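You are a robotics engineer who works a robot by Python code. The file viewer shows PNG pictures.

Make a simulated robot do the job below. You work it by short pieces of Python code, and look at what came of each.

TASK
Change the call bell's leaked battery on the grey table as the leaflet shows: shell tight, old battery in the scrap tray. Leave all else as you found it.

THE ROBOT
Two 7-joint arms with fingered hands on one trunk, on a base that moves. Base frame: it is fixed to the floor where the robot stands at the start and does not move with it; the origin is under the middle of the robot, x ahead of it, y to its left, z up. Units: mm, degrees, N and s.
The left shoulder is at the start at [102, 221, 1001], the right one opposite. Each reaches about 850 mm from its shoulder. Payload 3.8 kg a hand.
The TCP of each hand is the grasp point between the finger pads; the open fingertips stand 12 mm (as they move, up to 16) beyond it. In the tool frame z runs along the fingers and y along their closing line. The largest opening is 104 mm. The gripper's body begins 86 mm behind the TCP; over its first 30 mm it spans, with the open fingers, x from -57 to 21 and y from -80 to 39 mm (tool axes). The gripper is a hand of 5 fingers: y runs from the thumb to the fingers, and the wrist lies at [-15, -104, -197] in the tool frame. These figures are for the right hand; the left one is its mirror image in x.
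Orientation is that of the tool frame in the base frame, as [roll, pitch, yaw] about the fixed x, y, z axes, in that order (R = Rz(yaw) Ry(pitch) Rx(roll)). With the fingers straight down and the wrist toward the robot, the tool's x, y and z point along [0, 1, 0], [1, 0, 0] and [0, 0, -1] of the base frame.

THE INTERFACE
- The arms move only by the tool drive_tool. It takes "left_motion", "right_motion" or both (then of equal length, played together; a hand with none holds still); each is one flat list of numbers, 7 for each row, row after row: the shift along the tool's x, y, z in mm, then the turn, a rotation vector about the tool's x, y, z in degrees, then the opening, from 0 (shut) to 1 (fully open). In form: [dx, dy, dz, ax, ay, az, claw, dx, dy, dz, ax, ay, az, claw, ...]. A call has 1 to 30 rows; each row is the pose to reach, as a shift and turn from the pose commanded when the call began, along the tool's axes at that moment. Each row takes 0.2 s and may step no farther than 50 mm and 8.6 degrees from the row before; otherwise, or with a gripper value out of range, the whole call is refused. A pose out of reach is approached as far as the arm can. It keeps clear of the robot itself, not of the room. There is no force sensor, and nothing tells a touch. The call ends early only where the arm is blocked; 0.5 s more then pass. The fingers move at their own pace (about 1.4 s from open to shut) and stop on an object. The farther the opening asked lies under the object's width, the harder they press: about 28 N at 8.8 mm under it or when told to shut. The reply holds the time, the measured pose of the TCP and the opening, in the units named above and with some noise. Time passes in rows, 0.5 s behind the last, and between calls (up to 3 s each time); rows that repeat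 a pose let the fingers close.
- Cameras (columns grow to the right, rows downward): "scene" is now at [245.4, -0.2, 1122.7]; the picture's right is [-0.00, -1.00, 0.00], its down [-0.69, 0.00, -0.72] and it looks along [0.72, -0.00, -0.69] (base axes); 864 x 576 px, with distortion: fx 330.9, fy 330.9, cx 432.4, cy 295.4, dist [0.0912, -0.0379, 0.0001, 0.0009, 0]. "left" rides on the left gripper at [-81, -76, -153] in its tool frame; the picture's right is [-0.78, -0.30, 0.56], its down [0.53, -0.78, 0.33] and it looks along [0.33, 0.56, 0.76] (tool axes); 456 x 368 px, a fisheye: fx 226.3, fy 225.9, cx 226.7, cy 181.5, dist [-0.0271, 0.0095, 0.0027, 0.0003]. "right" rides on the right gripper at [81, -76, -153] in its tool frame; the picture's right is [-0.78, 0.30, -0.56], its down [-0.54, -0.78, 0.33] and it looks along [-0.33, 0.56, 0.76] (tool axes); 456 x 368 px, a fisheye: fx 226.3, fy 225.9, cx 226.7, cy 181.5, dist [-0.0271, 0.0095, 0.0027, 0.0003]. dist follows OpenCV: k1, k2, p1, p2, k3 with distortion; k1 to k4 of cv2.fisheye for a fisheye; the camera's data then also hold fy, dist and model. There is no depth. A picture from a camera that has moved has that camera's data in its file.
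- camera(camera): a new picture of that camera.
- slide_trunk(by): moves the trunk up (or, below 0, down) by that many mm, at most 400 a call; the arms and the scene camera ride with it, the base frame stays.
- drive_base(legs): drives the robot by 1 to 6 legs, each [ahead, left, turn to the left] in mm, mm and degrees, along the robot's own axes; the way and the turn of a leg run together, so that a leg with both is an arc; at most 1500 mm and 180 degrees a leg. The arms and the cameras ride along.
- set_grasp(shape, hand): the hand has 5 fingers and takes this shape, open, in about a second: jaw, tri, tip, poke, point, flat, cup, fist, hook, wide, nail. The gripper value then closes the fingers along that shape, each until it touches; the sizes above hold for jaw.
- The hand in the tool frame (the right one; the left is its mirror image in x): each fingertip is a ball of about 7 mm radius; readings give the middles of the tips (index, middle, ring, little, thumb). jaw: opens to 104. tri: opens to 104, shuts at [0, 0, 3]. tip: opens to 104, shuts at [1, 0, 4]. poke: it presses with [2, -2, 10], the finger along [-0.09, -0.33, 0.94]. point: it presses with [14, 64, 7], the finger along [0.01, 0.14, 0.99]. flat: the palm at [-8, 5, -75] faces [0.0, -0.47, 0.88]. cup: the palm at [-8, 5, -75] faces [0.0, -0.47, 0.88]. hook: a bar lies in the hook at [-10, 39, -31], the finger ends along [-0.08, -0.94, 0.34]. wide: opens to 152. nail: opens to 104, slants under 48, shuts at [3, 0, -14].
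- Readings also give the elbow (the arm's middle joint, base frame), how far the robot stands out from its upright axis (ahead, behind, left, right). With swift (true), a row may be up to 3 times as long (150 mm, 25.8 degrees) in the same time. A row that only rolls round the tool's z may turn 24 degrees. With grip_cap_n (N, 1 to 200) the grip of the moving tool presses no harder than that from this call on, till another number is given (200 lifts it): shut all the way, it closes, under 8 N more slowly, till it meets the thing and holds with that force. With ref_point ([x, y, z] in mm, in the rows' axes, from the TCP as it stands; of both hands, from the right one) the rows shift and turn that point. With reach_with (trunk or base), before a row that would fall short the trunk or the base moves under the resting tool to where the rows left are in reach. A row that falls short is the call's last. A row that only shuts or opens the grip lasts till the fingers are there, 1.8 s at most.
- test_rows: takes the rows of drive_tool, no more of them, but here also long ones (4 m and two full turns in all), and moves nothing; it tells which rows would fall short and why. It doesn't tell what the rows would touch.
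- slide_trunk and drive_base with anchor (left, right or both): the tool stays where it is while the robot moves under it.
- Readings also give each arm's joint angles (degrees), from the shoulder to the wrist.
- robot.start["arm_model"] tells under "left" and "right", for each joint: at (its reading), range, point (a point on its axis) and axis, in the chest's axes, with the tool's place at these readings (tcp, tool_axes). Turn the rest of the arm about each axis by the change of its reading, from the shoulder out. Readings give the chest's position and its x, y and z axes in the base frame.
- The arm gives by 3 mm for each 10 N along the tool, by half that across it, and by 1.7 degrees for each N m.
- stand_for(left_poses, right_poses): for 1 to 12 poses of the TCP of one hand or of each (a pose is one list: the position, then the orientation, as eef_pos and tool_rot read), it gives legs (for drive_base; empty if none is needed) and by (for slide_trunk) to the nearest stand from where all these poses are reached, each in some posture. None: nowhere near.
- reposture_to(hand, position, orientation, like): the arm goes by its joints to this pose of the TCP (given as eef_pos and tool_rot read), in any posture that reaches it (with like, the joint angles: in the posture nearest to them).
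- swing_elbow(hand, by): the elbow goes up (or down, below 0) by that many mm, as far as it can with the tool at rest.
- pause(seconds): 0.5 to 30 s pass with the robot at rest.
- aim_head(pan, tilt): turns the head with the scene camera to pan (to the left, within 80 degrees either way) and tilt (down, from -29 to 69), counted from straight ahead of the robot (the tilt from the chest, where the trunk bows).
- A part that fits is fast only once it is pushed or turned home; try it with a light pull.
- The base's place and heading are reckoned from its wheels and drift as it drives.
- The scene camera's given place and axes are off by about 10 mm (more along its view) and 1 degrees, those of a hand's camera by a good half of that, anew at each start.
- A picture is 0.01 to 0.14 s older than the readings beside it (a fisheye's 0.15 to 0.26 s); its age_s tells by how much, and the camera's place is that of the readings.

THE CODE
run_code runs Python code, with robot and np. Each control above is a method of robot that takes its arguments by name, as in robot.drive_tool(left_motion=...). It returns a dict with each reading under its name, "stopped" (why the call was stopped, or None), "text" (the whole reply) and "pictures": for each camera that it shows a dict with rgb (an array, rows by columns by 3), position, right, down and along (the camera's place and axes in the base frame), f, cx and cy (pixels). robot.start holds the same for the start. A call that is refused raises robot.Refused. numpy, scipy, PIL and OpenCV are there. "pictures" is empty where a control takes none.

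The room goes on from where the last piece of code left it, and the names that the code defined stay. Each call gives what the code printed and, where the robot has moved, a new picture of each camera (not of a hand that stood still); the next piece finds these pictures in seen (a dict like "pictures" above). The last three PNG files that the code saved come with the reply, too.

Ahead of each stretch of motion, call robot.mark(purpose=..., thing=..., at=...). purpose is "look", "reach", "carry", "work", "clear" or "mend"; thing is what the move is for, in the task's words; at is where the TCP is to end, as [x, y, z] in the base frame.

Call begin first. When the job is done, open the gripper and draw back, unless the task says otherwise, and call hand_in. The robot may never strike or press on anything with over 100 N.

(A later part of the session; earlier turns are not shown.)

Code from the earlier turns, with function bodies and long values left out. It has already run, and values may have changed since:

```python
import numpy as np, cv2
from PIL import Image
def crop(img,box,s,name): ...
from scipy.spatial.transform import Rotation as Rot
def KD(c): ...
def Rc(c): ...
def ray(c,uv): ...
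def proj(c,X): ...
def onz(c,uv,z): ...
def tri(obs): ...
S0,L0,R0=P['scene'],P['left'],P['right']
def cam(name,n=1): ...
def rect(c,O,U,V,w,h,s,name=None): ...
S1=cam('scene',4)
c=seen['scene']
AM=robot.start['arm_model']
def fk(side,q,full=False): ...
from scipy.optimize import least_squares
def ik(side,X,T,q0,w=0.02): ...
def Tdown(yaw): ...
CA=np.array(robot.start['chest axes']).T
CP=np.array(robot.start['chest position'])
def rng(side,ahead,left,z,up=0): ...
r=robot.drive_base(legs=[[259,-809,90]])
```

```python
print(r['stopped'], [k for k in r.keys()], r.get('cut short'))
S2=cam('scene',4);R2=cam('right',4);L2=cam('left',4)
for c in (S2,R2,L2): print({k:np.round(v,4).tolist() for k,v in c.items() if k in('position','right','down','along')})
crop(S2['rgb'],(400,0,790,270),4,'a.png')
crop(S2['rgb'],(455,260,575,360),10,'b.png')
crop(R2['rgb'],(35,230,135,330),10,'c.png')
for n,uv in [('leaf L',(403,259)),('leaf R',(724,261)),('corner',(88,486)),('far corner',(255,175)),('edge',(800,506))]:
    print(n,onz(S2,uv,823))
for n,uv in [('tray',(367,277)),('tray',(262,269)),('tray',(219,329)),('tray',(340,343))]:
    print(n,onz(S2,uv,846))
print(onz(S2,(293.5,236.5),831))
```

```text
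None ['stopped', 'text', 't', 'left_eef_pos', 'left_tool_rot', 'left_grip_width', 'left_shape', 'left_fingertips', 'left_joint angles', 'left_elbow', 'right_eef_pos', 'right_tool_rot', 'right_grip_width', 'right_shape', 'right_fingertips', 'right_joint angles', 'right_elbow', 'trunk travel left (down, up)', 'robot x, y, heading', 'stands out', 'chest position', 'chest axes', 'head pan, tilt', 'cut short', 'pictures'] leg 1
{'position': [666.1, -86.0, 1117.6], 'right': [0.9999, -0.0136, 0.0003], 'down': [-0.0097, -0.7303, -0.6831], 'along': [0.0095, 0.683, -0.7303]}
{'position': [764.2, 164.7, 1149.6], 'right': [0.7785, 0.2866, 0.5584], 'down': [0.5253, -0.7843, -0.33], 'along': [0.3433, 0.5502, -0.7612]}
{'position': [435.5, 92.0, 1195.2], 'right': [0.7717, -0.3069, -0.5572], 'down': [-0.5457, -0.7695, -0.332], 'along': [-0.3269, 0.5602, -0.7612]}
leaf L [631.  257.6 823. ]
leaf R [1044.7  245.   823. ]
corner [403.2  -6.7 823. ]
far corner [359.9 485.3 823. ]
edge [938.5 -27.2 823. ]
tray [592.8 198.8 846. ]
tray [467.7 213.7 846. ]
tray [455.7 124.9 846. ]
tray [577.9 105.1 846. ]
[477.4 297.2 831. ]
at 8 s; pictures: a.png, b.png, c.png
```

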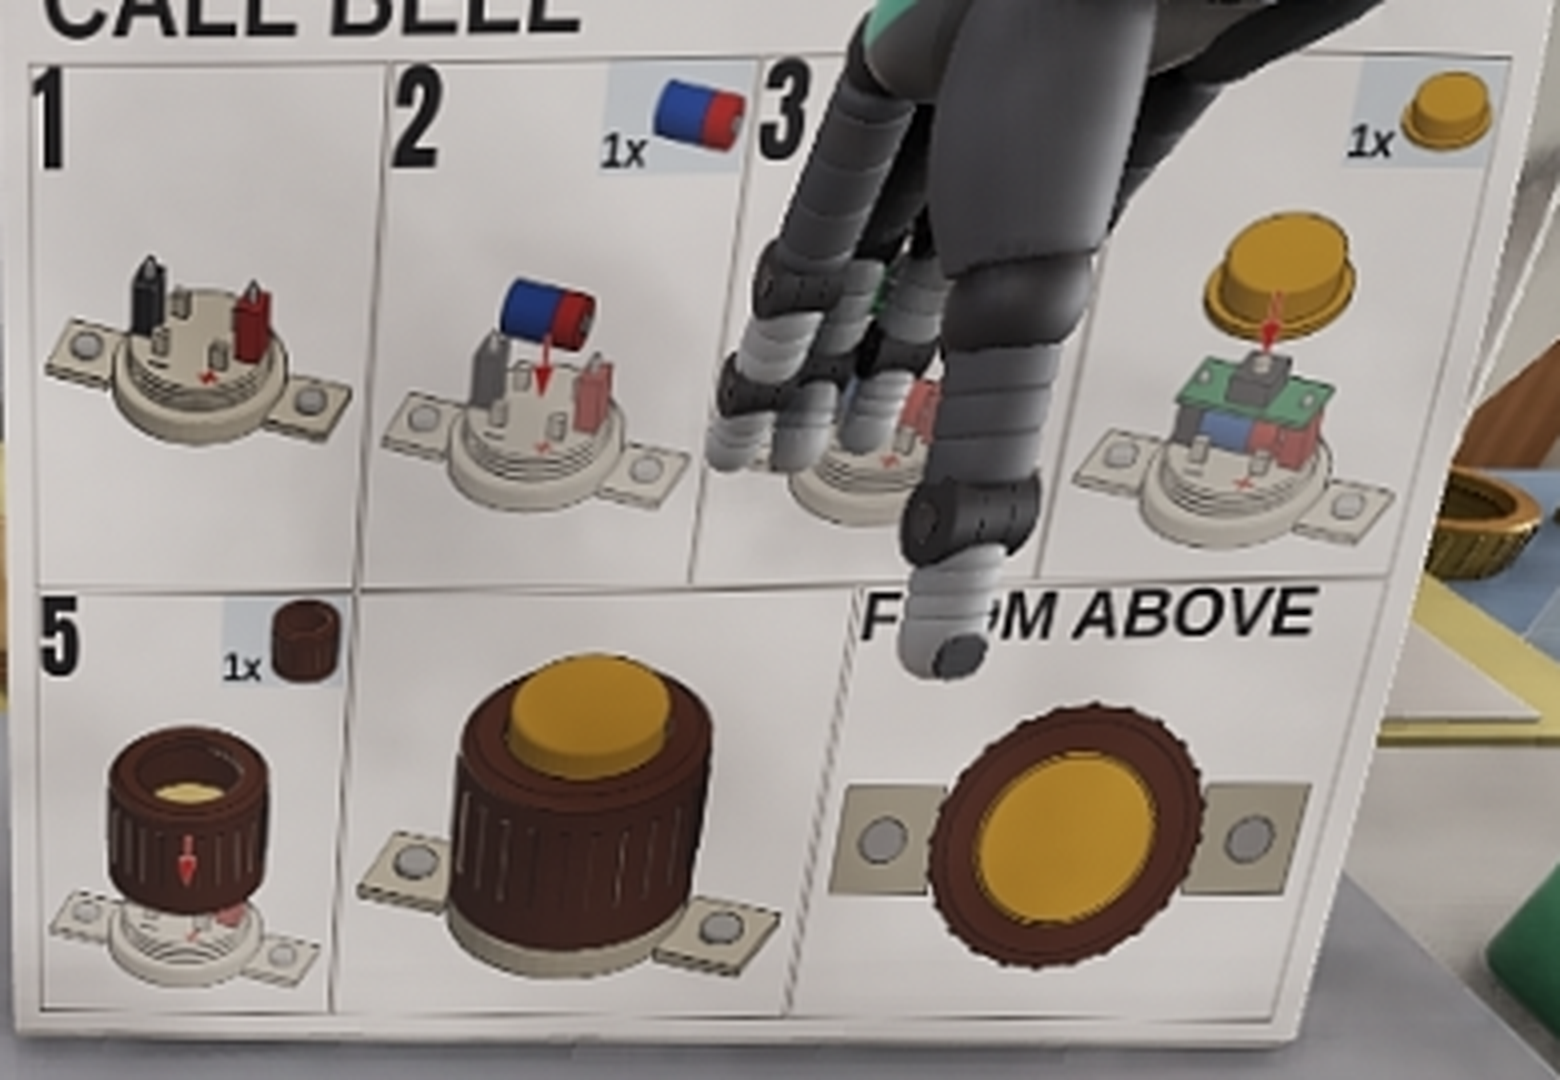

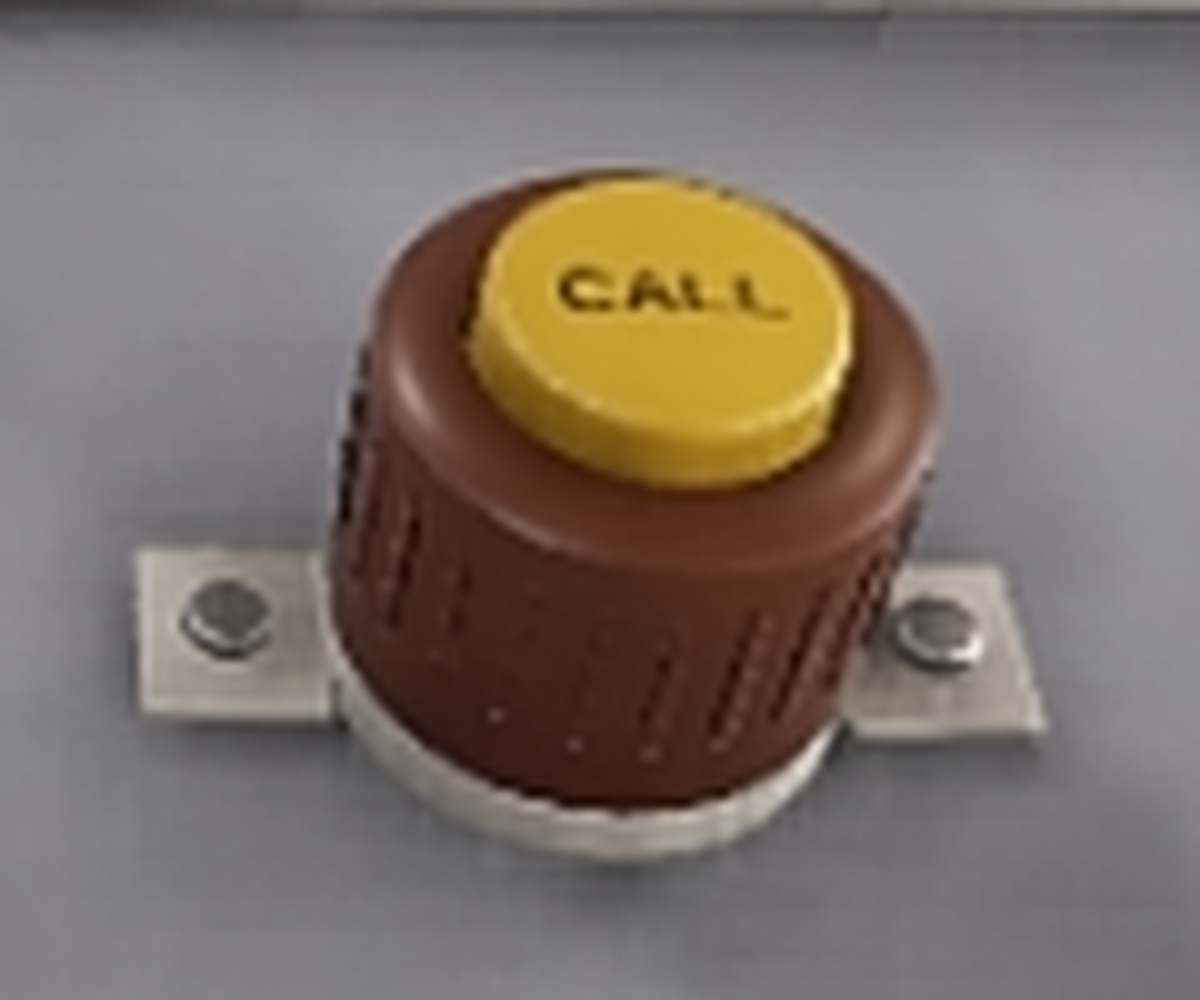

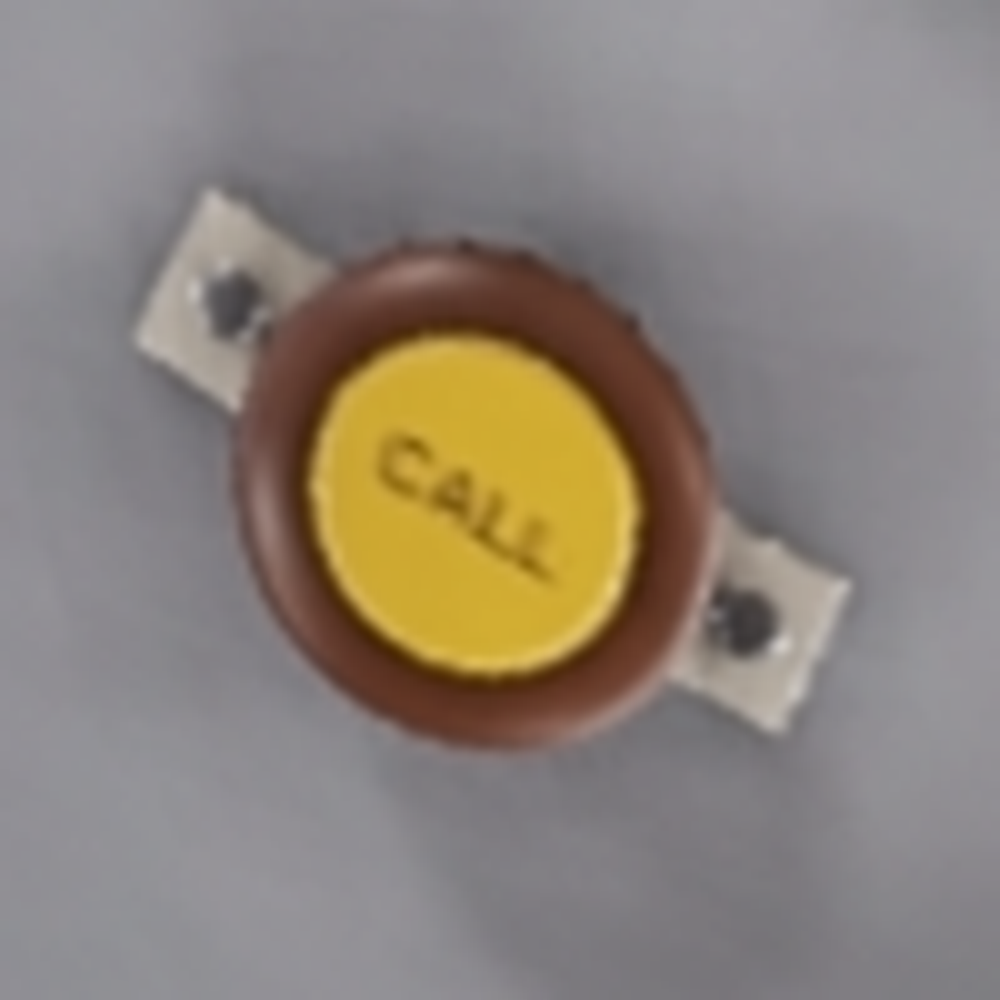

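```python
from scipy.sparse import lil_matrix
VIEWS={}
def addview(name,c,kind,base=1):
    c=dict(c); c['kind']=kind; c['base']=base; c['gray']=cv2.cvtColor(c['rgb'],cv2.COLOR_RGB2GRAY).astype(np.float32); VIEWS[name]=c
for n,c,k,b in [('S0',S1,'scene',0),('L0',L0,'left',0),('R0',R0,'right',0),('S2',S2,'scene',1),('L2',L2,'left',1),('R2',R2,'right',1)]: addview(n,c,k,b)
CAL={'scene':np.zeros(6),'left':np.zeros(6),'right':np.zeros(6),'base0':np.zeros(6)}
VOFF={}
def cor(c,kind=None,cal=None,voff=None):
    cal=cal or CAL; kind=kind or c['kind']; d=dict(c); M=Rc(c); e=cal[kind]
    if voff is not None: e=e+voff
    p=c['position']+M@e[:3]; M=M@Rot.from_rotvec(np.radians(e[3:])).as_matrix()
    if c.get('base',1)==0:
        b=cal['base0']; B=Rot.from_rotvec(np.radians(b[3:])).as_matrix(); o=np.array([600,100,900.]); p=B@(p-o)+o+b[:3]; M=B@M
    d['position']=p; d['right'],d['down'],d['along']=M.T; return d
def CV(n): return cor(VIEWS[n],voff=VOFF.get(n))
def patch(c,X,U,V,h,s,key='gray'):
    g=np.arange(-int(h*s),int(h*s)+1)/s; uu,vv=np.meshgrid(g,g)
    p=proj(c,(X+uu[...,None]*U+vv[...,None]*V).reshape(-1,3)).reshape(uu.shape+(2,)).astype(np.float32)
    H,W=c[key].shape[:2]
    ok=p[...,0].min()>1 and p[...,1].min()>1 and p[...,0].max()<W-2 and p[...,1].max()<H-2
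    return cv2.remap(c[key],p[...,0],p[...,1],cv2.INTER_CUBIC),ok
def match(f,n,m=12,thr=.8):
    c=CV(n); cr=CV(f['ref']); s=f.get('s',2.)
    d=ray(cr,f['uv']); N=np.cross(f['U'],f['V']); X=cr['position']+d*((f['X']-cr['position'])@N/(d@N))
    if (X-c['position'])@c['along']<20: return None
    a,ok=patch(cr,X,f['U'],f['V'],f['h'],s); _,ok2=patch(c,X,f['U'],f['V'],f['h'],.3); b,_=patch(c,X,f['U'],f['V'],f['h']+m,s)
    if not(ok and ok2): return None
    sg=f.get('sg',1.0)*s
    a=cv2.GaussianBlur(a,(0,0),sg); b=cv2.GaussianBlur(b,(0,0),sg)
    R=cv2.matchTemplate(b,a,cv2.TM_CCOEFF_NORMED); j,i=np.unravel_index(R.argmax(),R.shape)
    if R[j,i]<thr or not(0<i<R.shape[1]-1 and 0<j<R.shape[0]-1): return None
    di=.5*(R[j,i-1]-R[j,i+1])/(R[j,i-1]-2*R[j,i]+R[j,i+1]); dj=.5*(R[j-1,i]-R[j+1,i])/(R[j-1,i]-2*R[j,i]+R[j+1,i])
    o=np.array([i+di-(R.shape[1]-1)/2,j+dj-(R.shape[0]-1)/2])/s
    return proj(c,X+o[0]*f['U']+o[1]*f['V'])
FE={}
LV=np.array([0,-153,-253.]);LV/=np.linalg.norm(LV);LU=np.array([1,-.02,0.]);LU-=LV*(LU@LV);LU/=np.linalg.norm(LU)
def onplane(c,uv,X0,N):
    d=ray(c,uv); return c['position']+d*((X0-c['position'])@N/(d@N))
for i,uv in enumerate([(414,30),(504,30),(570,30),(449,88),(536,100),(418,160),(470,162),(447,205),(447,235),(547,180),(505,216),(578,232),(624,209),(670,209),(712,210),(700,154),(720,70),(710,115),(755,30),(430,5)]):
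    FE['lf%d'%i]=dict(ref='S2',uv=np.array(uv,float),X=onplane(S2,uv,np.array([631,257.6,823]),np.cross(LU,LV)),U=LU,V=LV,h=22,s=1.5,sg=1.5,obs={})
ex,ey,ez=np.eye(3)
FE['call']=dict(ref='R2',uv=np.array([35+47.5-.5,230+50.5-.5]),X=np.array([760,150,881.]),U=ex,V=ey,h=15,s=3,sg=.8,obs={})
FE['scrL']=dict(ref='S2',uv=np.array([477.2,321.2]),X=np.array([720,150,828.]),U=ex,V=ey,h=8,s=3,sg=1,obs={},manual=True)
FE['scrR']=dict(ref='S2',uv=np.array([548.3,322.9]),X=np.array([800,150,828.]),U=ex,V=ey,h=8,s=3,sg=1,obs={},manual=True)
FE['scrL']['obs']={'S2':(477.2,321.2),'R2':(57.8,259.7),'S0':(339.7,228.0),'R0':(60.4,67.2),'L0':(313.5,104)}
FE['scrR']['obs']={'S2':(548.3,322.9),'R2':(109.2,291.9)}
FE['batt']=dict(X=np.array([470,295,831.]),manual=True,obs={'S2':(293.3,236.2),'S0':(149.1,353.3),'L0':(315.2,251.6),'L2':(319,144.7),'R2':(8,84)})
def rematch(views=None,m=12,thr=.8):
    for k,f in FE.items():
        if f.get('manual') or f.get('frozen'): continue
        f['obs'][f['ref']]=f['uv']
        for n in (views or VIEWS):
            if n==f['ref']: continue
            o=match(f,n,m,thr)
            if o is None: f['obs'].pop(n,None)
            else: f['obs'][n]=o
SIG={'scene':[5,5,8,.6,.6,.6],'left':[3.2,3.2,4.5,.35,.35,.35],'right':[3.2,3.2,4.5,.35,.35,.35],'base0':[20,20,.5,.05,.05,1.5]}
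VS=np.array([.2,.2,.2,.04,.04,.04])
def BA(verbose=True):
    ks=list(CAL); fs=[k for k,f in FE.items() if len(f['obs'])>=2]; vs=[n for n in VIEWS if any(n in FE[k]['obs'] for k in fs)]
    x0=np.r_[np.concatenate([CAL[k] for k in ks]),np.concatenate([VOFF.get(n,np.zeros(6)) for n in vs]),np.concatenate([FE[k]['X'] for k in fs])]
    o1=6*len(ks);o2=o1+6*len(vs)
    idx={n:[i for i,k in enumerate(fs) if n in FE[k]['obs']] for n in vs}
    ob={n:np.array([FE[fs[i]]['obs'][n] for i in idx[n]],float) for n in vs}
    wt={n:np.array([1/FE[fs[i]].get('sig',.5 if FE[fs[i]].get('manual') else .3) for i in idx[n]])[:,None] for n in vs}
    def res(x,raw=False):
        cal={k:x[6*i:6*i+6] for i,k in enumerate(ks)}; X=x[o2:].reshape(-1,3); out=[];rw={}
        for j,n in enumerate(vs):
            e=proj(cor(VIEWS[n],cal=cal,voff=x[o1+6*j:o1+6*j+6]),X[idx[n]]).reshape(-1,2)-ob[n]; rw[n]=e; e=(e*wt[n]).ravel()
            out.append(np.sign(e)*np.sqrt(4*np.log1p(e*e/4)))
        if raw: return rw
        return np.concatenate(out+[cal[k]/SIG[k] for k in ks]+[(x[o1:o2].reshape(-1,6)/VS).ravel()])
    s=least_squares(res,x0,max_nfev=25,x_scale='jac'); x=s.x
    C=np.sqrt(np.diag(np.linalg.pinv(s.jac.T@s.jac)))
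    for i,k in enumerate(ks): CAL[k]=x[6*i:6*i+6]
    for j,n in enumerate(vs): VOFF[n]=x[o1+6*j:o1+6*j+6]
    for i,k in enumerate(fs): FE[k]['X']=x[o2+3*i:o2+3*i+3]; FE[k]['sd']=C[o2+3*i:o2+3*i+3]
    if verbose:
        for i,k in enumerate(ks): print(k,np.round(CAL[k],2).tolist(),np.round(C[6*i:6*i+6],2).tolist())
        print({n:(len(e),round(float(np.median(np.hypot(*e.T))),2),round(float(np.hypot(*e.T).max()),1)) for n,e in res(x,True).items()})
        for k in fs:
            if not k.startswith('lf'): print(k,FE[k]['X'],FE[k]['sd'],len(FE[k]['obs']))
rematch(m=25,thr=.75);BA(False);rematch(m=8);BA(False);rematch(m=5);BA()
```

```text
scene [6.12, -2.68, -6.29, 0.51, -0.13, 0.06] [2.48, 2.91, 2.92, 0.12, 0.18, 0.18]
left [-3.07, -1.43, -9.78, -0.1, 0.26, 0.52] [2.77, 2.36, 2.84, 0.18, 0.13, 0.19]
right [-5.43, 0.01, 8.11, -0.01, 0.02, -0.38] [2.63, 2.3, 3.26, 0.21, 0.18, 0.19]
base0 [6.11, 6.2, 0.08, 0.01, 0.0, -2.62] [4.18, 3.4, 0.43, 0.05, 0.05, 0.16]
{'S0': (20, 0.11, 0.4), 'L0': (20, 0.07, 0.6), 'R0': (1, 0.27, 0.3), 'S2': (21, 0.1, 0.3), 'L2': (6, 0.19, 0.3), 'R2': (15, 0.1, 0.7)}
scrL [724.3 146.  835.5] [2.6 2.6 5.2] 5
scrR [801.8 142.5 835.8] [3.3 2.8 5.3] 2
batt [479.7 302.4 838. ] [2.8 3.8 5.1] 5
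at 8 s; pictures: none, as the robot has not moved
```

```python
FE['call'].update(manual=True,obs={'S2':(521.2,290.2),'R2':(82.1,280.1),'S0':(338.4,187.2),'L0':(296.3,79.0),'R0':(78.2,34.8)})
BA()
def Rrpy(a): return Rot.from_euler('xyz',a,degrees=True).as_matrix()
LAST=r
CMD={s:[np.array(r[s+'_eef_pos'],float),Rrpy(r[s+'_tool_rot']),1.0] for s in('left','right')}
HD=90.0
def Ty(rel): return Tdown(HD+rel)
def meas(side,r=None):
    r=r or LAST; return np.array(r[side+'_eef_pos'],float),Rrpy(r[side+'_tool_rot'])
def yawof(R): return (np.degrees(np.arctan2(R[1,1],R[0,1]))-HD+180)%360-180
def seg(a,b,n=None,v=35,w=7.5,ease=True):
    # a,b: [p,R,opening]; list of poses after a up to b
    rv=Rot.from_matrix(a[1].T@b[1]).as_rotvec(); d=np.linalg.norm(b[0]-a[0]); ang=np.degrees(np.linalg.norm(rv))
    k=1.25 if ease else 1
    if n is None: n=max(1,int(np.ceil(max(k*d/v,k*ang/w))))
    out=[]
    for i in range(1,n+1):
        t=i/n; u=(.5*t+.5*(3*t*t-2*t**3)) if ease else t
        out.append([a[0]+u*(b[0]-a[0]),a[1]@Rot.from_rotvec(u*rv).as_matrix(),a[2]+t*(b[2]-a[2])])
    return out
def rows(side,poses):
    p0,R0_,_=CMD[side]; o=[]
    for p,R,g in poses: o+=list(R0_.T@(p-p0))+list(np.degrees(Rot.from_matrix(R0_.T@R).as_rotvec()))+[float(np.clip(g,0,1))]
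    return [float(x) for x in o]
def show(side,r=None):
    r=r or LAST; p,R=meas(side,r); e=np.degrees(Rot.from_matrix(R@CMD[side][1].T).as_rotvec())
    print(side,'t',r['t'],'pos',p,'yaw %.1f'%yawof(R),'| err',p-CMD[side][0],e,'| w',r[side+'_grip_width'],'q',np.round(r[side+'_joint angles']).astype(int).tolist())
def go(left=None,right=None,quiet=False,**kw):
    global LAST
    ps={k:list(v) for k,v in(('left',left),('right',right)) if v}
    n=max(len(v) for v in ps.values())
    for v in ps.values(): v+= [v[-1]]*(n-len(v))
    r=robot.drive_tool(**{k+'_motion':rows(k,v) for k,v in ps.items()},**kw); LAST=r
    for k,v in ps.items(): CMD[k]=[np.array(v[-1][0],float),v[-1][1],v[-1][2]]
    extra={k:r[k] for k in r if k not in robot.start}
    if r['stopped'] or extra: print('!!',r['stopped'],extra)
    if not quiet:
        for k in ps: show(k)
    return r
def test(side,poses):
    t=robot.test_rows(**{side+'_motion':rows(side,poses)}); print(t['text']); return t
B=np.array([763,144.,0])
a=[B+[0,0,930],Ty(-70),1]; b=[B+[0,0,865],Ty(-70),1]
test('right',[a,b]+[[b[0],Ty(y),1] for y in range(-60,100,10)])
a=[B+[0,0,930],Ty(-100),1]; b=[B+[0,0,865],Ty(-100),1]
test('right',[a,b]+[[b[0],Ty(y),1] for y in range(-110,-180,-10)])
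```

```text
scene [6.35, -2.68, -6.47, 0.5, -0.15, 0.05] [2.47, 2.91, 2.91, 0.12, 0.17, 0.17]
left [-3.1, -1.32, -9.95, -0.1, 0.27, 0.5] [2.76, 2.36, 2.83, 0.18, 0.13, 0.19]
right [-5.36, -0.13, 8.02, -0.08, 0.03, -0.38] [2.63, 2.29, 3.26, 0.21, 0.17, 0.18]
base0 [6.53, 6.13, 0.04, 0.01, 0.0, -2.63] [4.17, 3.39, 0.43, 0.05, 0.05, 0.15]
{'S0': (21, 0.14, 0.4), 'L0': (21, 0.07, 1.0), 'R0': (2, 0.29, 0.5), 'S2': (22, 0.11, 0.3), 'L2': (6, 0.2, 0.4), 'R2': (16, 0.1, 0.7)}
call [763.4 144.  886.4] [2.9 2.6 4.7] 5
scrL [724.5 145.8 835.6] [2.6 2.6 5.2] 5
scrR [801.9 142.3 836. ] [3.3 2.7 5.3] 2
batt [479.9 302.3 838. ] [2.8 3.8 5.1] 5
right hand would fall short: row 15, 16, 17, 18 (row 15: joint 7 at its end (1 is at the shoulder); short by 0.0 mm and 4.0 degrees; another posture of the arm reaches the last pose; with reach_with the robot looks for a place from which the rows are in reach)
right fingertips at the last pose, as now bent (base frame): [[705.0, 137.0, 862.0], [704.0, 154.0, 861.0], [704.0, 171.0, 865.0], [706.0, 186.0, 884.0], [822.0, 143.0, 863.0]]
every row is in reach
right fingertips at the last pose, as now bent (base frame): [[779.0, 87.0, 862.0], [762.0, 83.0, 861.0], [745.0, 80.0, 865.0], [730.0, 80.0, 884.0], [752.0, 201.0, 863.0]]
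at 8 s; pictures: scene
```

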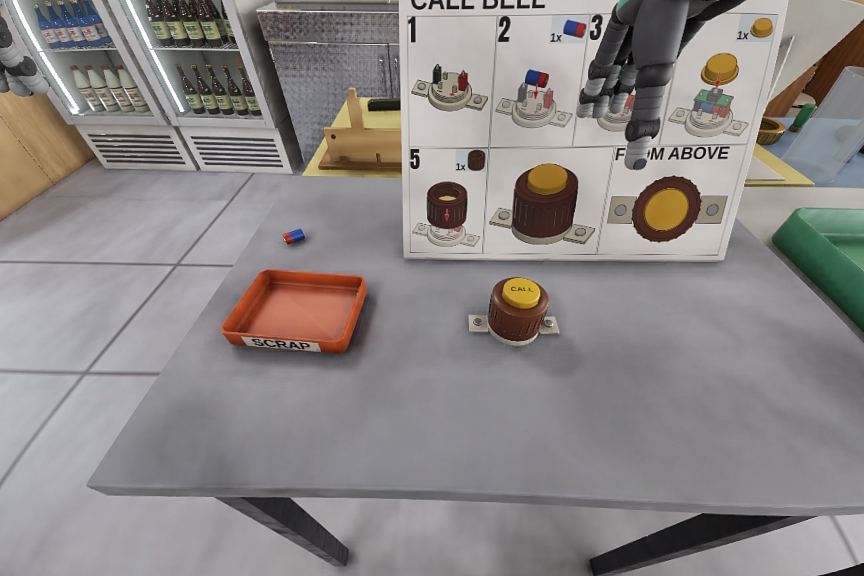

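```python
robot.mark(purpose='reach',thing='shell',at=[763,144,862])
r=robot.set_grasp(shape='tri',hand='right'); LAST=r; print(r['right_fingertips'],r['right_grip_width'])
def snap(name,side,n=3):
    c=cam(side,n); 
    if side!='scene': c['tcp'],c['Rt']=meas(side)
    addview(name,c,side); return VIEWS[name]
go(right=seg(CMD['right'],[np.array([790,172,970.]),Ty(-50),1],w=8))
snap('R3','right')
go(right=seg(CMD['right'],[np.array([763,144,925.]),Ty(-100),.9],w=8))
snap('R4','right'); snap('S4','scene')
crop(VIEWS['R3']['rgb'],(0,0,456,368),3,'a.png');crop(VIEWS['R4']['rgb'],(0,0,456,368),3,'b.png')
for n in('R3','R4'): print(n,[proj(CV(n),FE[k]['X']) for k in('call','scrL','scrR')])
```

```text
[[9.2, 58.4, 3.4], [-8.8, 58.4, 3.5], [-24.8, -7.1, -50.9], [-36.4, -9.3, -57.5], [0.5, -59.9, 2.1]] 102.0
!! None {"right joints allow a turn about the tool's z of": [200.0, -100.0]}
right t 11.2 pos [789.3 171.7 969.1] yaw -49.9 | err [-0.7 -0.3 -0.9] [-0.2 -0.1  0.1] | w 102.0 q [139, 34, -92, 112, -94, 115, -62]
!! None {"right joints allow a turn about the tool's z of": [160.0, -150.0]}
right t 13.3 pos [762.9 144.8 925. ] yaw -100.2 | err [-0.1  0.8  0. ] [ 0.   0.1 -0.2] | w 92.9 q [150, 16, -115, 97, -60, 112, -14]
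R3 [array([180.2, 269.3]), array([137.5, 279.6]), array([189.9, 257.7])]
R4 [array([210.1, 230.5]), array([178.7, 269.7]), array([196.2, 206.7])]
at 13 s; pictures: scene, right, a.png, b.png
```

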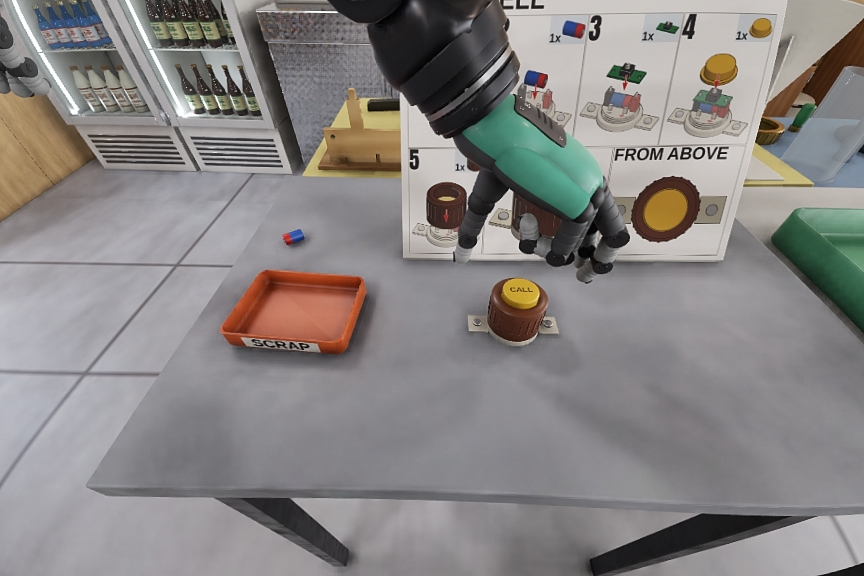

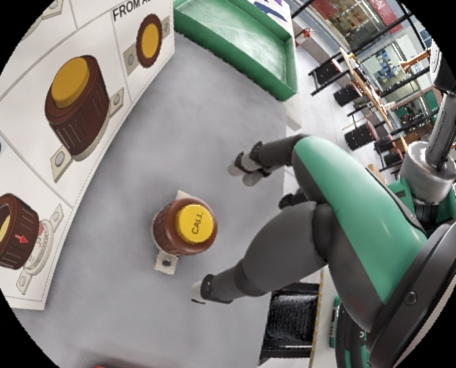

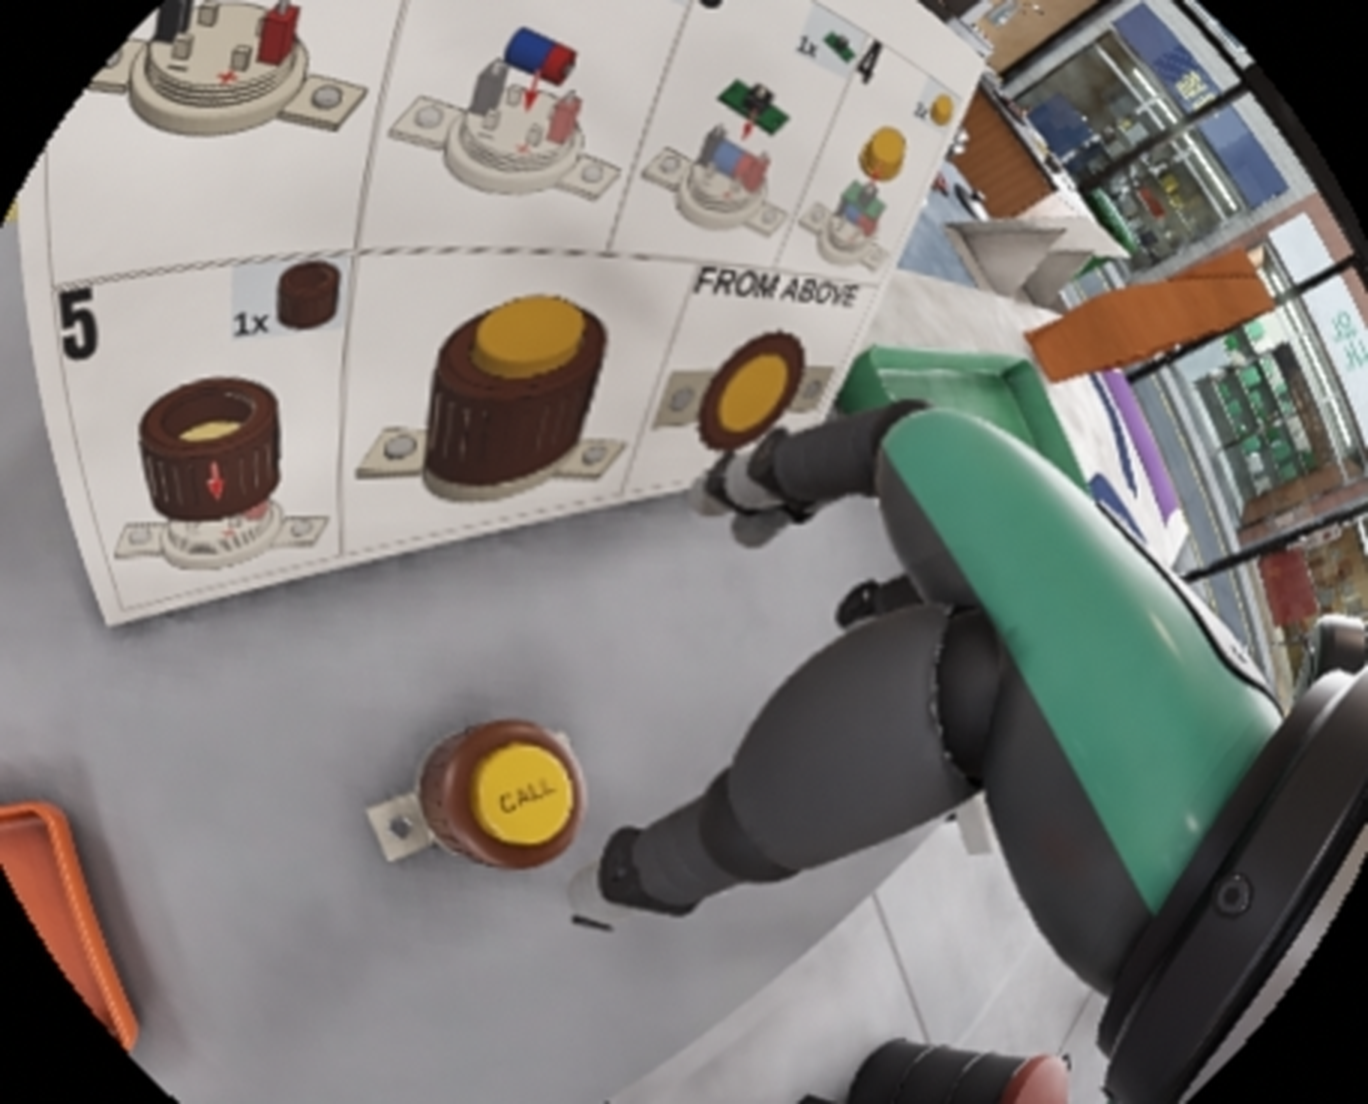

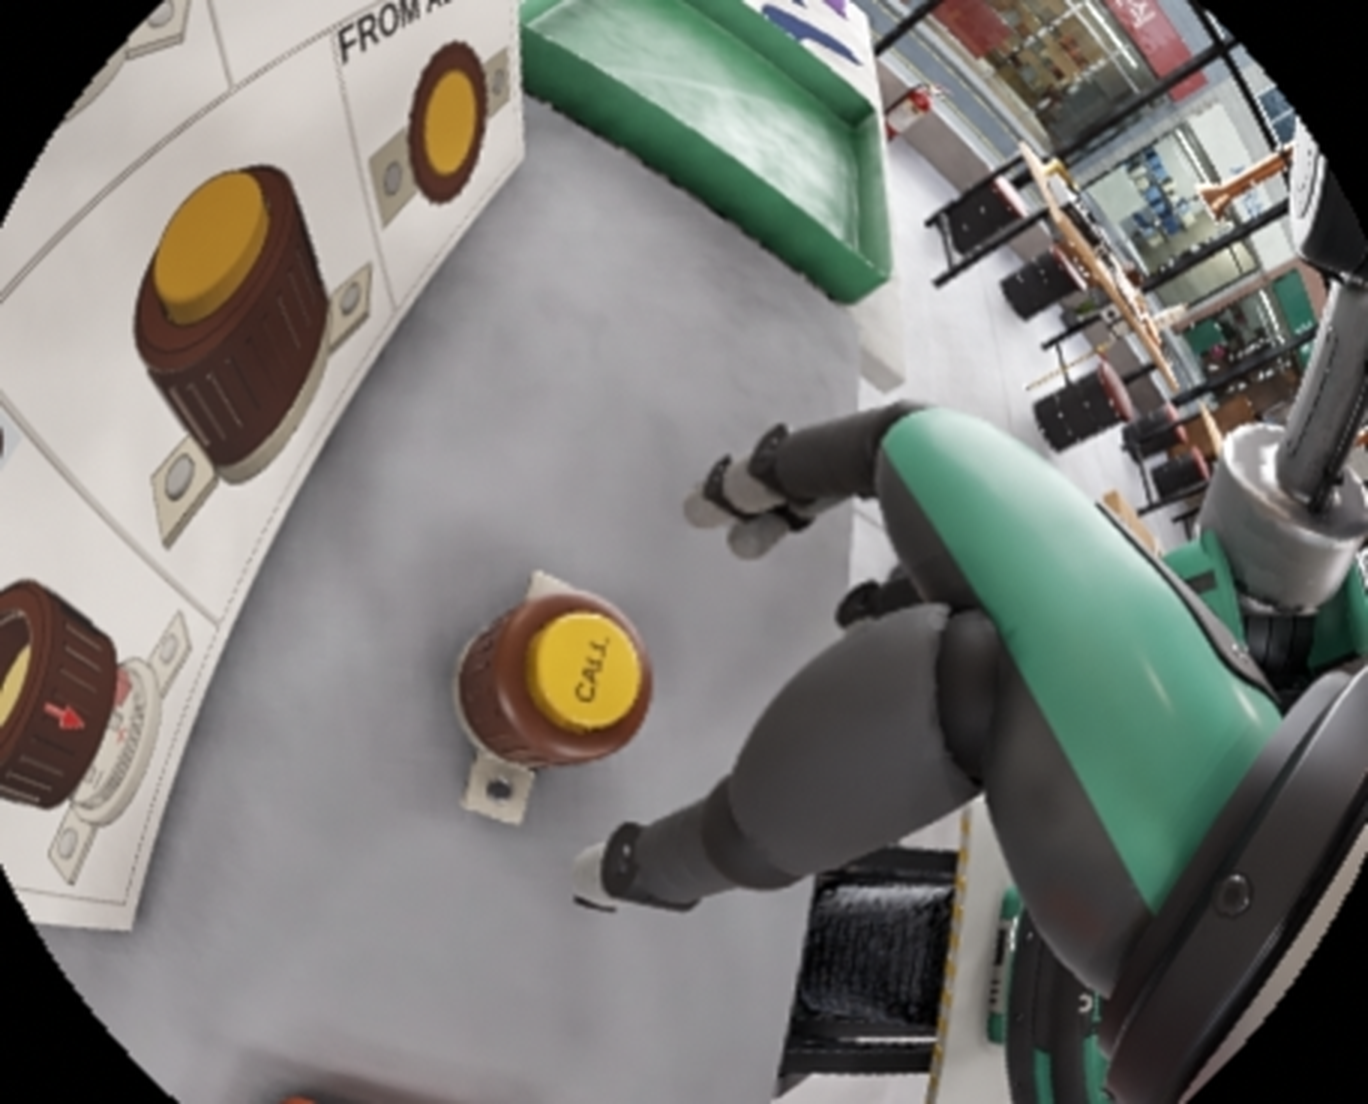

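```python
FE['call']['obs'].update(R3=(523.5/3-.5,793.5/3-.5),R4=(586/3-.5,669/3-.5))
FE['scrL']['obs'].update(R3=(400/3-.5,827/3-.5),R4=(498/3-.5,790/3-.5))
for k in('call','scrL'): FE[k]['sig']=3
BA(False)
rematch(['R3','R4','S4'],m=20,thr=.8)
for k in('call','scrL'): FE[k]['sig']=.5
BA(False); rematch(m=6); BA()
print({n:np.round(v,2).tolist() for n,v in VOFF.items()})
for k in('call','scrL','scrR'): print(k,{n:np.round(proj(CV(n),FE[k]['X'])-o,1).tolist() for n,o in FE[k]['obs'].items()})
def tool2w(side,pts,r=None):
    p,R=meas(side,r); return np.array(pts,float)@R.T+p
def overlay(n,box,s,pts=None,curves=None,name='a.png',c=None):
    c=c or CV(n); im=np.array(Image.fromarray(c['rgb']).crop(box).resize((int((box[2]-box[0])*s),int((box[3]-box[1])*s)),Image.LANCZOS))
    f=lambda X:((proj(c,X).reshape(-1,2)+.5-box[:2])*s)
    if pts is not None:
        for q in f(pts): cv2.drawMarker(im,tuple(int(round(v)) for v in q),(255,0,255),cv2.MARKER_CROSS,12,1)
    for cu in (curves or []): cv2.polylines(im,[np.round(f(cu)*8).astype(np.int32)],False,(0,255,255),1,cv2.LINE_AA,3)
    if name: Image.fromarray(im).save(name)
    return im
def circ(C,rad,U=ex,V=ey):
    a=np.linspace(0,2*np.pi,60)[:,None]; return np.array(C)+rad*(np.cos(a)*U+np.sin(a)*V)
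def ball(c,X,rad=7): return circ(X,rad,*np.linalg.svd((X-c['position'])[None])[2][1:])
tips=tool2w('right',LAST['right_fingertips'])
overlay('R4',(140,130,300,320),6,tips,[ball(CV('R4'),t) for t in tips],'a.png')
overlay('S4',(440,190,640,350),6,tips,[ball(CV('S4'),t) for t in tips],'b.png')
```

```text
scene [11.93, 1.72, -7.82, 0.5, -0.2, 0.02] [1.33, 2.12, 2.12, 0.1, 0.16, 0.15]
left [-4.89, -1.45, -8.97, -0.16, 0.21, 0.47] [1.95, 1.71, 2.15, 0.16, 0.12, 0.17]
right [0.41, 1.93, 14.08, 0.08, 0.19, -0.44] [1.45, 0.95, 1.94, 0.14, 0.12, 0.16]
base0 [2.65, 10.19, 0.0, 0.02, 0.01, -2.62] [1.52, 1.65, 0.41, 0.05, 0.05, 0.12]
{'S0': (21, 0.14, 0.8), 'L0': (21, 0.09, 1.0), 'R0': (2, 0.3, 0.5), 'S2': (22, 0.13, 0.3), 'L2': (6, 0.21, 0.4), 'R2': (16, 0.12, 1.0), 'R3': (17, 0.09, 0.5), 'R4': (9, 0.17, 0.7), 'S4': (9, 0.11, 0.2)}
call [771.6 147.7 875.9] [0.5 0.6 2.8] 7
scrL [731.7 149.4 823.7] [0.5 0.6 2.9] 7
scrR [811.5 145.8 824.2] [0.8 0.8 3.1] 2
batt [478.9 310.3 826.7] [1.4 1.2 2.9] 5
{'S0': [0.09, 0.05, -0.06, -0.0, 0.02, 0.02], 'L0': [-0.11, -0.01, 0.07, -0.02, -0.03, -0.01], 'R0': [0.0, 0.02, 0.02, -0.01, 0.0, -0.0], 'S2': [-0.05, -0.02, 0.05, 0.0, -0.01, -0.01], 'L2': [0.09, 0.0, -0.09, 0.02, 0.03, 0.02], 'R2': [-0.02, 0.09, 0.05, -0.02, -0.01, 0.0], 'R3': [-0.1, -0.15, -0.03, 0.03, -0.01, 0.0], 'R4': [0.12, 0.04, -0.01, -0.01, 0.02, -0.01], 'S4': [-0.02, -0.03, 0.01, 0.0, -0.01, -0.01]}
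call {'S2': [-0.2, 0.1], 'R2': [-0.1, -0.4], 'S0': [-0.3, 0.7], 'L0': [-0.9, -0.3], 'R0': [0.2, 0.5], 'R3': [0.4, -0.2], 'R4': [0.7, -0.0]}
scrL {'S2': [0.0, 0.0], 'R2': [-0.0, 0.0], 'S0': [0.1, 0.4], 'R0': [-0.0, -0.1], 'L0': [-0.5, -0.2], 'R3': [-0.2, -0.5], 'R4': [0.5, 0.2]}
scrR {'S2': [-0.2, -0.0], 'R2': [0.2, 0.2]}
at 13 s; pictures: a.png, b.png
```

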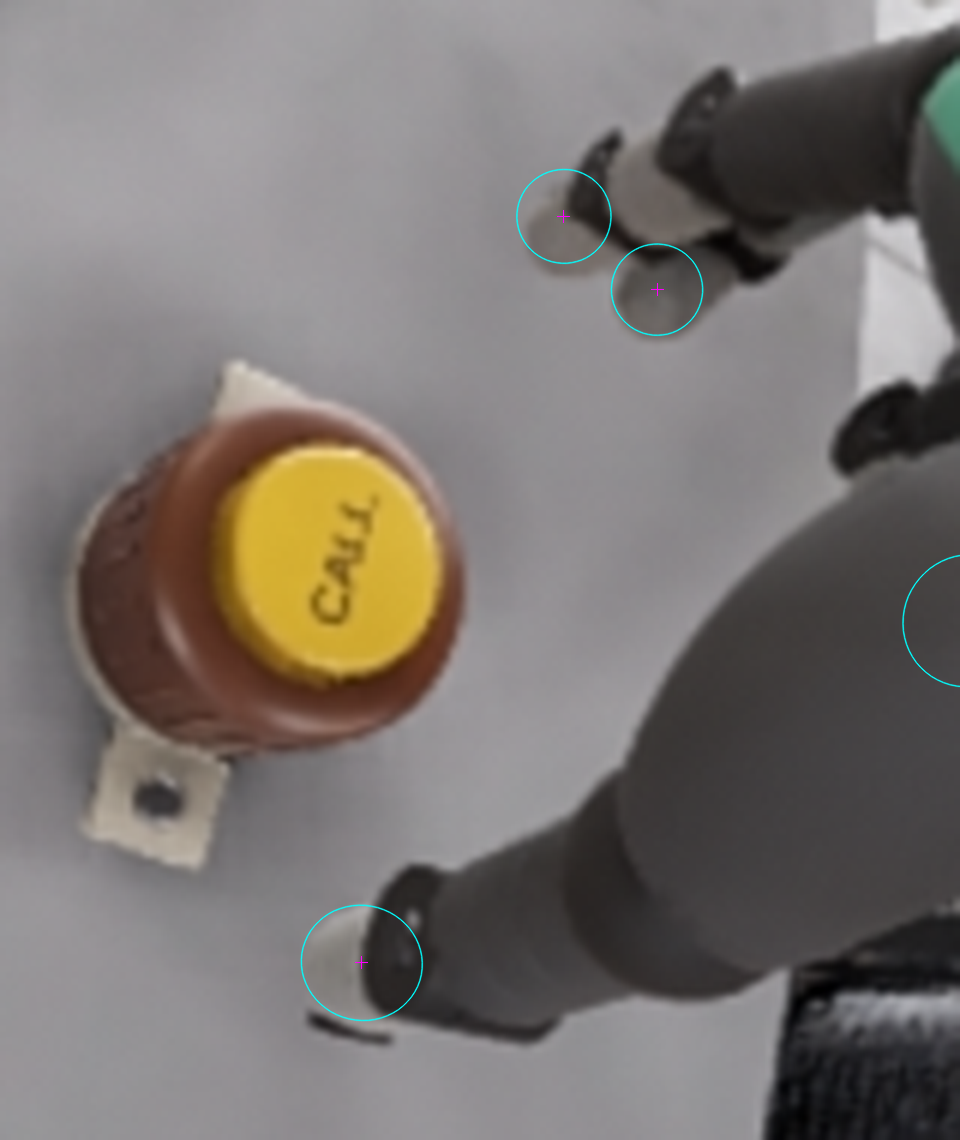

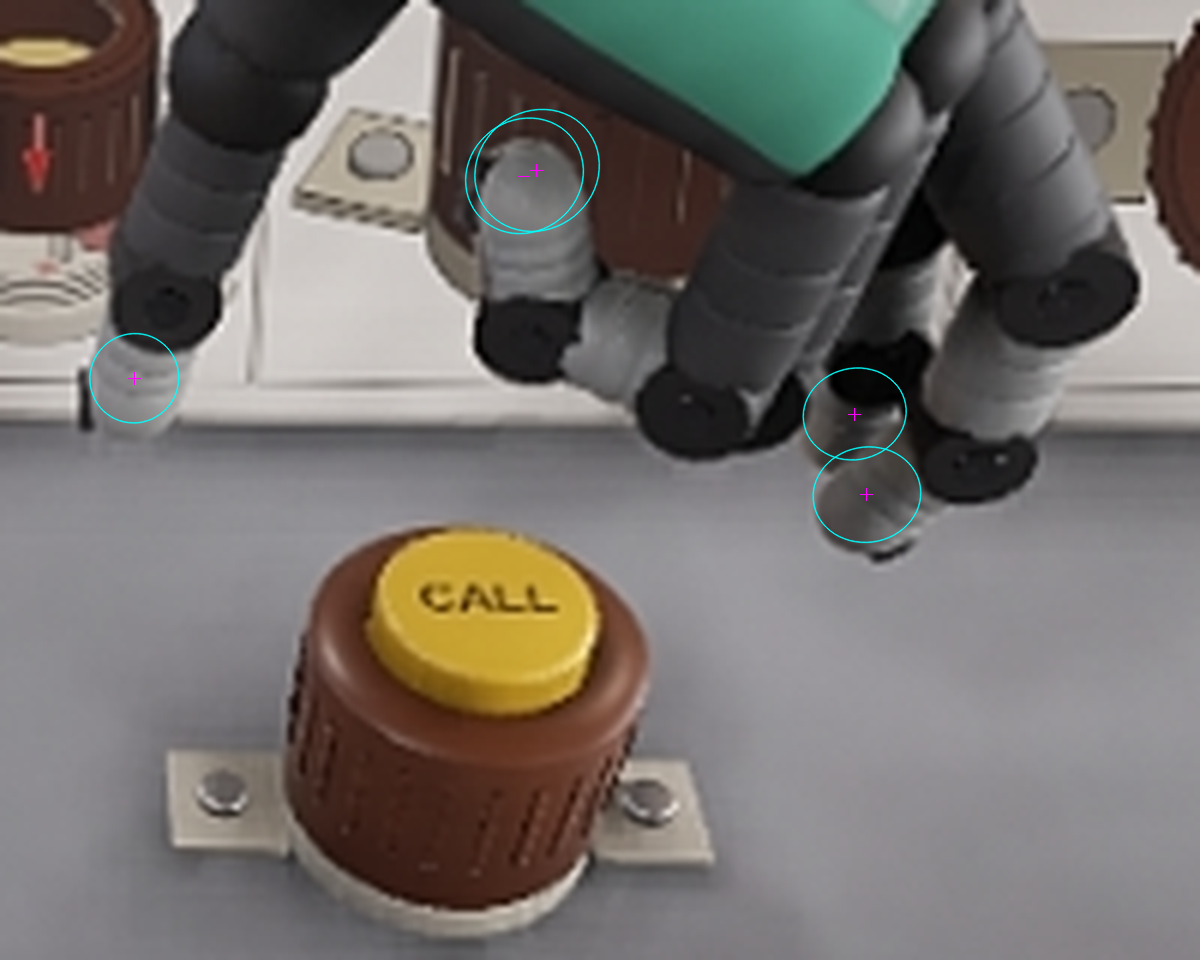

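```python
FIX=[]
def addfix(n,X,uv,sig=.7): FIX.append((n,np.array(X,float),np.array(uv,float),sig))
cv=lambda box,s,u,v:(box[0]+u/s-.5,box[1]+v/s-.5)
addfix('S4',tips[4],cv((440,190),6,134,392));addfix('S4',tips[1],cv((440,190),6,868,507));addfix('S4',tips[3],cv((440,190),6,531,192),1)
addfix('R4',tips[0],cv((140,130),6,563,227));addfix('R4',tips[1],cv((140,130),6,662,294));addfix('R4',tips[4],cv((140,130),6,361,966))
SIG['right']=[6,6,10,.4,.4,.4];SIG['left']=[6,6,10,.4,.4,.4];SIG['scene']=[8,8,12,.7,.7,.7]
def BA(verbose=True):
    ks=list(CAL); fs=[k for k,f in FE.items() if len(f['obs'])>=2]; vs=[n for n in VIEWS if any(n in FE[k]['obs'] for k in fs)]
    x0=np.r_[np.concatenate([CAL[k] for k in ks]),np.concatenate([VOFF.get(n,np.zeros(6)) for n in vs]),np.concatenate([FE[k]['X'] for k in fs])]
    o1=6*len(ks);o2=o1+6*len(vs)
    idx={n:[i for i,k in enumerate(fs) if n in FE[k]['obs']] for n in vs}
    fx={n:[f for f in FIX if f[0]==n] for n in vs}
    FX={n:np.array([f[1] for f in fx[n]]).reshape(-1,3) for n in vs}
    ob={n:np.array([FE[fs[i]]['obs'][n] for i in idx[n]]+[f[2] for f in fx[n]],float) for n in vs}
    wt={n:np.array([1/FE[fs[i]].get('sig',.5 if FE[fs[i]].get('manual') else .3) for i in idx[n]]+[1/f[3] for f in fx[n]])[:,None] for n in vs}
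    def res(x,raw=False):
        cal={k:x[6*i:6*i+6] for i,k in enumerate(ks)}; X=x[o2:].reshape(-1,3); out=[];rw={}
        for j,n in enumerate(vs):
            e=proj(cor(VIEWS[n],cal=cal,voff=x[o1+6*j:o1+6*j+6]),np.r_[X[idx[n]],FX[n]]).reshape(-1,2)-ob[n]; rw[n]=e; e=(e*wt[n]).ravel()
            out.append(np.sign(e)*np.sqrt(4*np.log1p(e*e/4)))
        if raw: return rw
        return np.concatenate(out+[cal[k]/SIG[k] for k in ks]+[(x[o1:o2].reshape(-1,6)/VS).ravel()])
    s=least_squares(res,x0,max_nfev=15,x_scale='jac'); x=s.x
    C=np.sqrt(np.diag(np.linalg.pinv(s.jac.T@s.jac)))
    for i,k in enumerate(ks): CAL[k]=x[6*i:6*i+6]
    for j,n in enumerate(vs): VOFF[n]=x[o1+6*j:o1+6*j+6]
    for i,k in enumerate(fs): FE[k]['X']=x[o2+3*i:o2+3*i+3]; FE[k]['sd']=C[o2+3*i:o2+3*i+3]
    if verbose:
        for i,k in enumerate(ks): print(k,np.round(CAL[k],2).tolist(),np.round(C[6*i:6*i+6],2).tolist())
        print({n:(len(e),round(float(np.median(np.hypot(*e.T))),2),round(float(np.hypot(*e.T).max()),1)) for n,e in res(x,True).items()})
        print('fix',[np.round(proj(CV(f[0]),f[1])-f[2],1).tolist() for f in FIX])
        for k in fs:
            if not k.startswith('lf'): print(k,FE[k]['X'],FE[k]['sd'],len(FE[k]['obs']))
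BA()
C0=FE['call']['X'].copy(); zt=C0[2]
def at(z): return np.array([C0[0],C0[1],z])
cs=[circ(at(zt),18.5),circ(at(zt-9),28.5),circ(at(zt-49),28.5),circ(at(zt-57),28.5)]
def panel(items,name,pts=None,curves=None,size=640,half=50,ctr=None):
    ims=[]
    for n in items:
        c=CV(n) if isinstance(n,str) else n; X=ctr if ctr is not None else at(zt-25); u=proj(c,X); h=int(round(half*c['f']/np.linalg.norm(X-c['position'])*1.1))
        box=(int(u[0])-h,int(u[1])-h,int(u[0])+h,int(u[1])+h); im=overlay(None,box,size/(2*h),pts,curves,None,c=c); ims.append(cv2.resize(im,(size,size)))
        print(n if isinstance(n,str) else '',box,round(size/(2*h),3))
    Image.fromarray(np.hstack(ims)).save(name)
panel(['S4','R4'],'a.png',None,cs,800);panel(['S0','R2'],'b.png',None,cs,800)
```

```text
scene [12.89, -0.63, -7.35, 0.43, -0.31, -0.03] [0.92, 0.71, 1.11, 0.1, 0.12, 0.12]
left [-4.17, -3.26, -9.91, -0.29, 0.2, 0.43] [1.48, 1.21, 1.1, 0.15, 0.12, 0.15]
right [0.85, 1.49, 13.89, 0.19, 0.12, -0.53] [0.48, 0.46, 0.64, 0.13, 0.11, 0.13]
base0 [4.24, 11.2, -0.16, 0.02, 0.0, -2.56] [1.16, 1.25, 0.4, 0.05, 0.05, 0.12]
{'S0': (21, 0.13, 0.8), 'L0': (21, 0.09, 1.0), 'R0': (2, 0.29, 0.5), 'S2': (22, 0.11, 0.2), 'L2': (6, 0.2, 0.4), 'R2': (16, 0.13, 1.0), 'R3': (17, 0.07, 0.5), 'R4': (12, 0.22, 1.0), 'S4': (12, 0.12, 0.9)}
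fix [[-0.3, -0.3], [-0.4, 0.2], [0.4, -0.8], [0.0, -1.0], [-1.0, 0.1], [-0.3, 0.1]]
call [771.6 148.5 877.9] [0.4 0.4 0.7] 7
scrL [731.8 150.  826. ] [0.4 0.4 0.9] 7
scrR [811.2 146.6 826.5] [0.6 0.7 1.3] 2
batt [480.  309.3 829.3] [1.  1.1 1. ] 5
S4 (466, 257, 564, 355) 8.163
R4 (132, 174, 236, 278) 7.692
S0 (311, 172, 371, 232) 13.333
R2 (39, 235, 125, 321) 9.302
at 13 s; pictures: a.png, b.png
```

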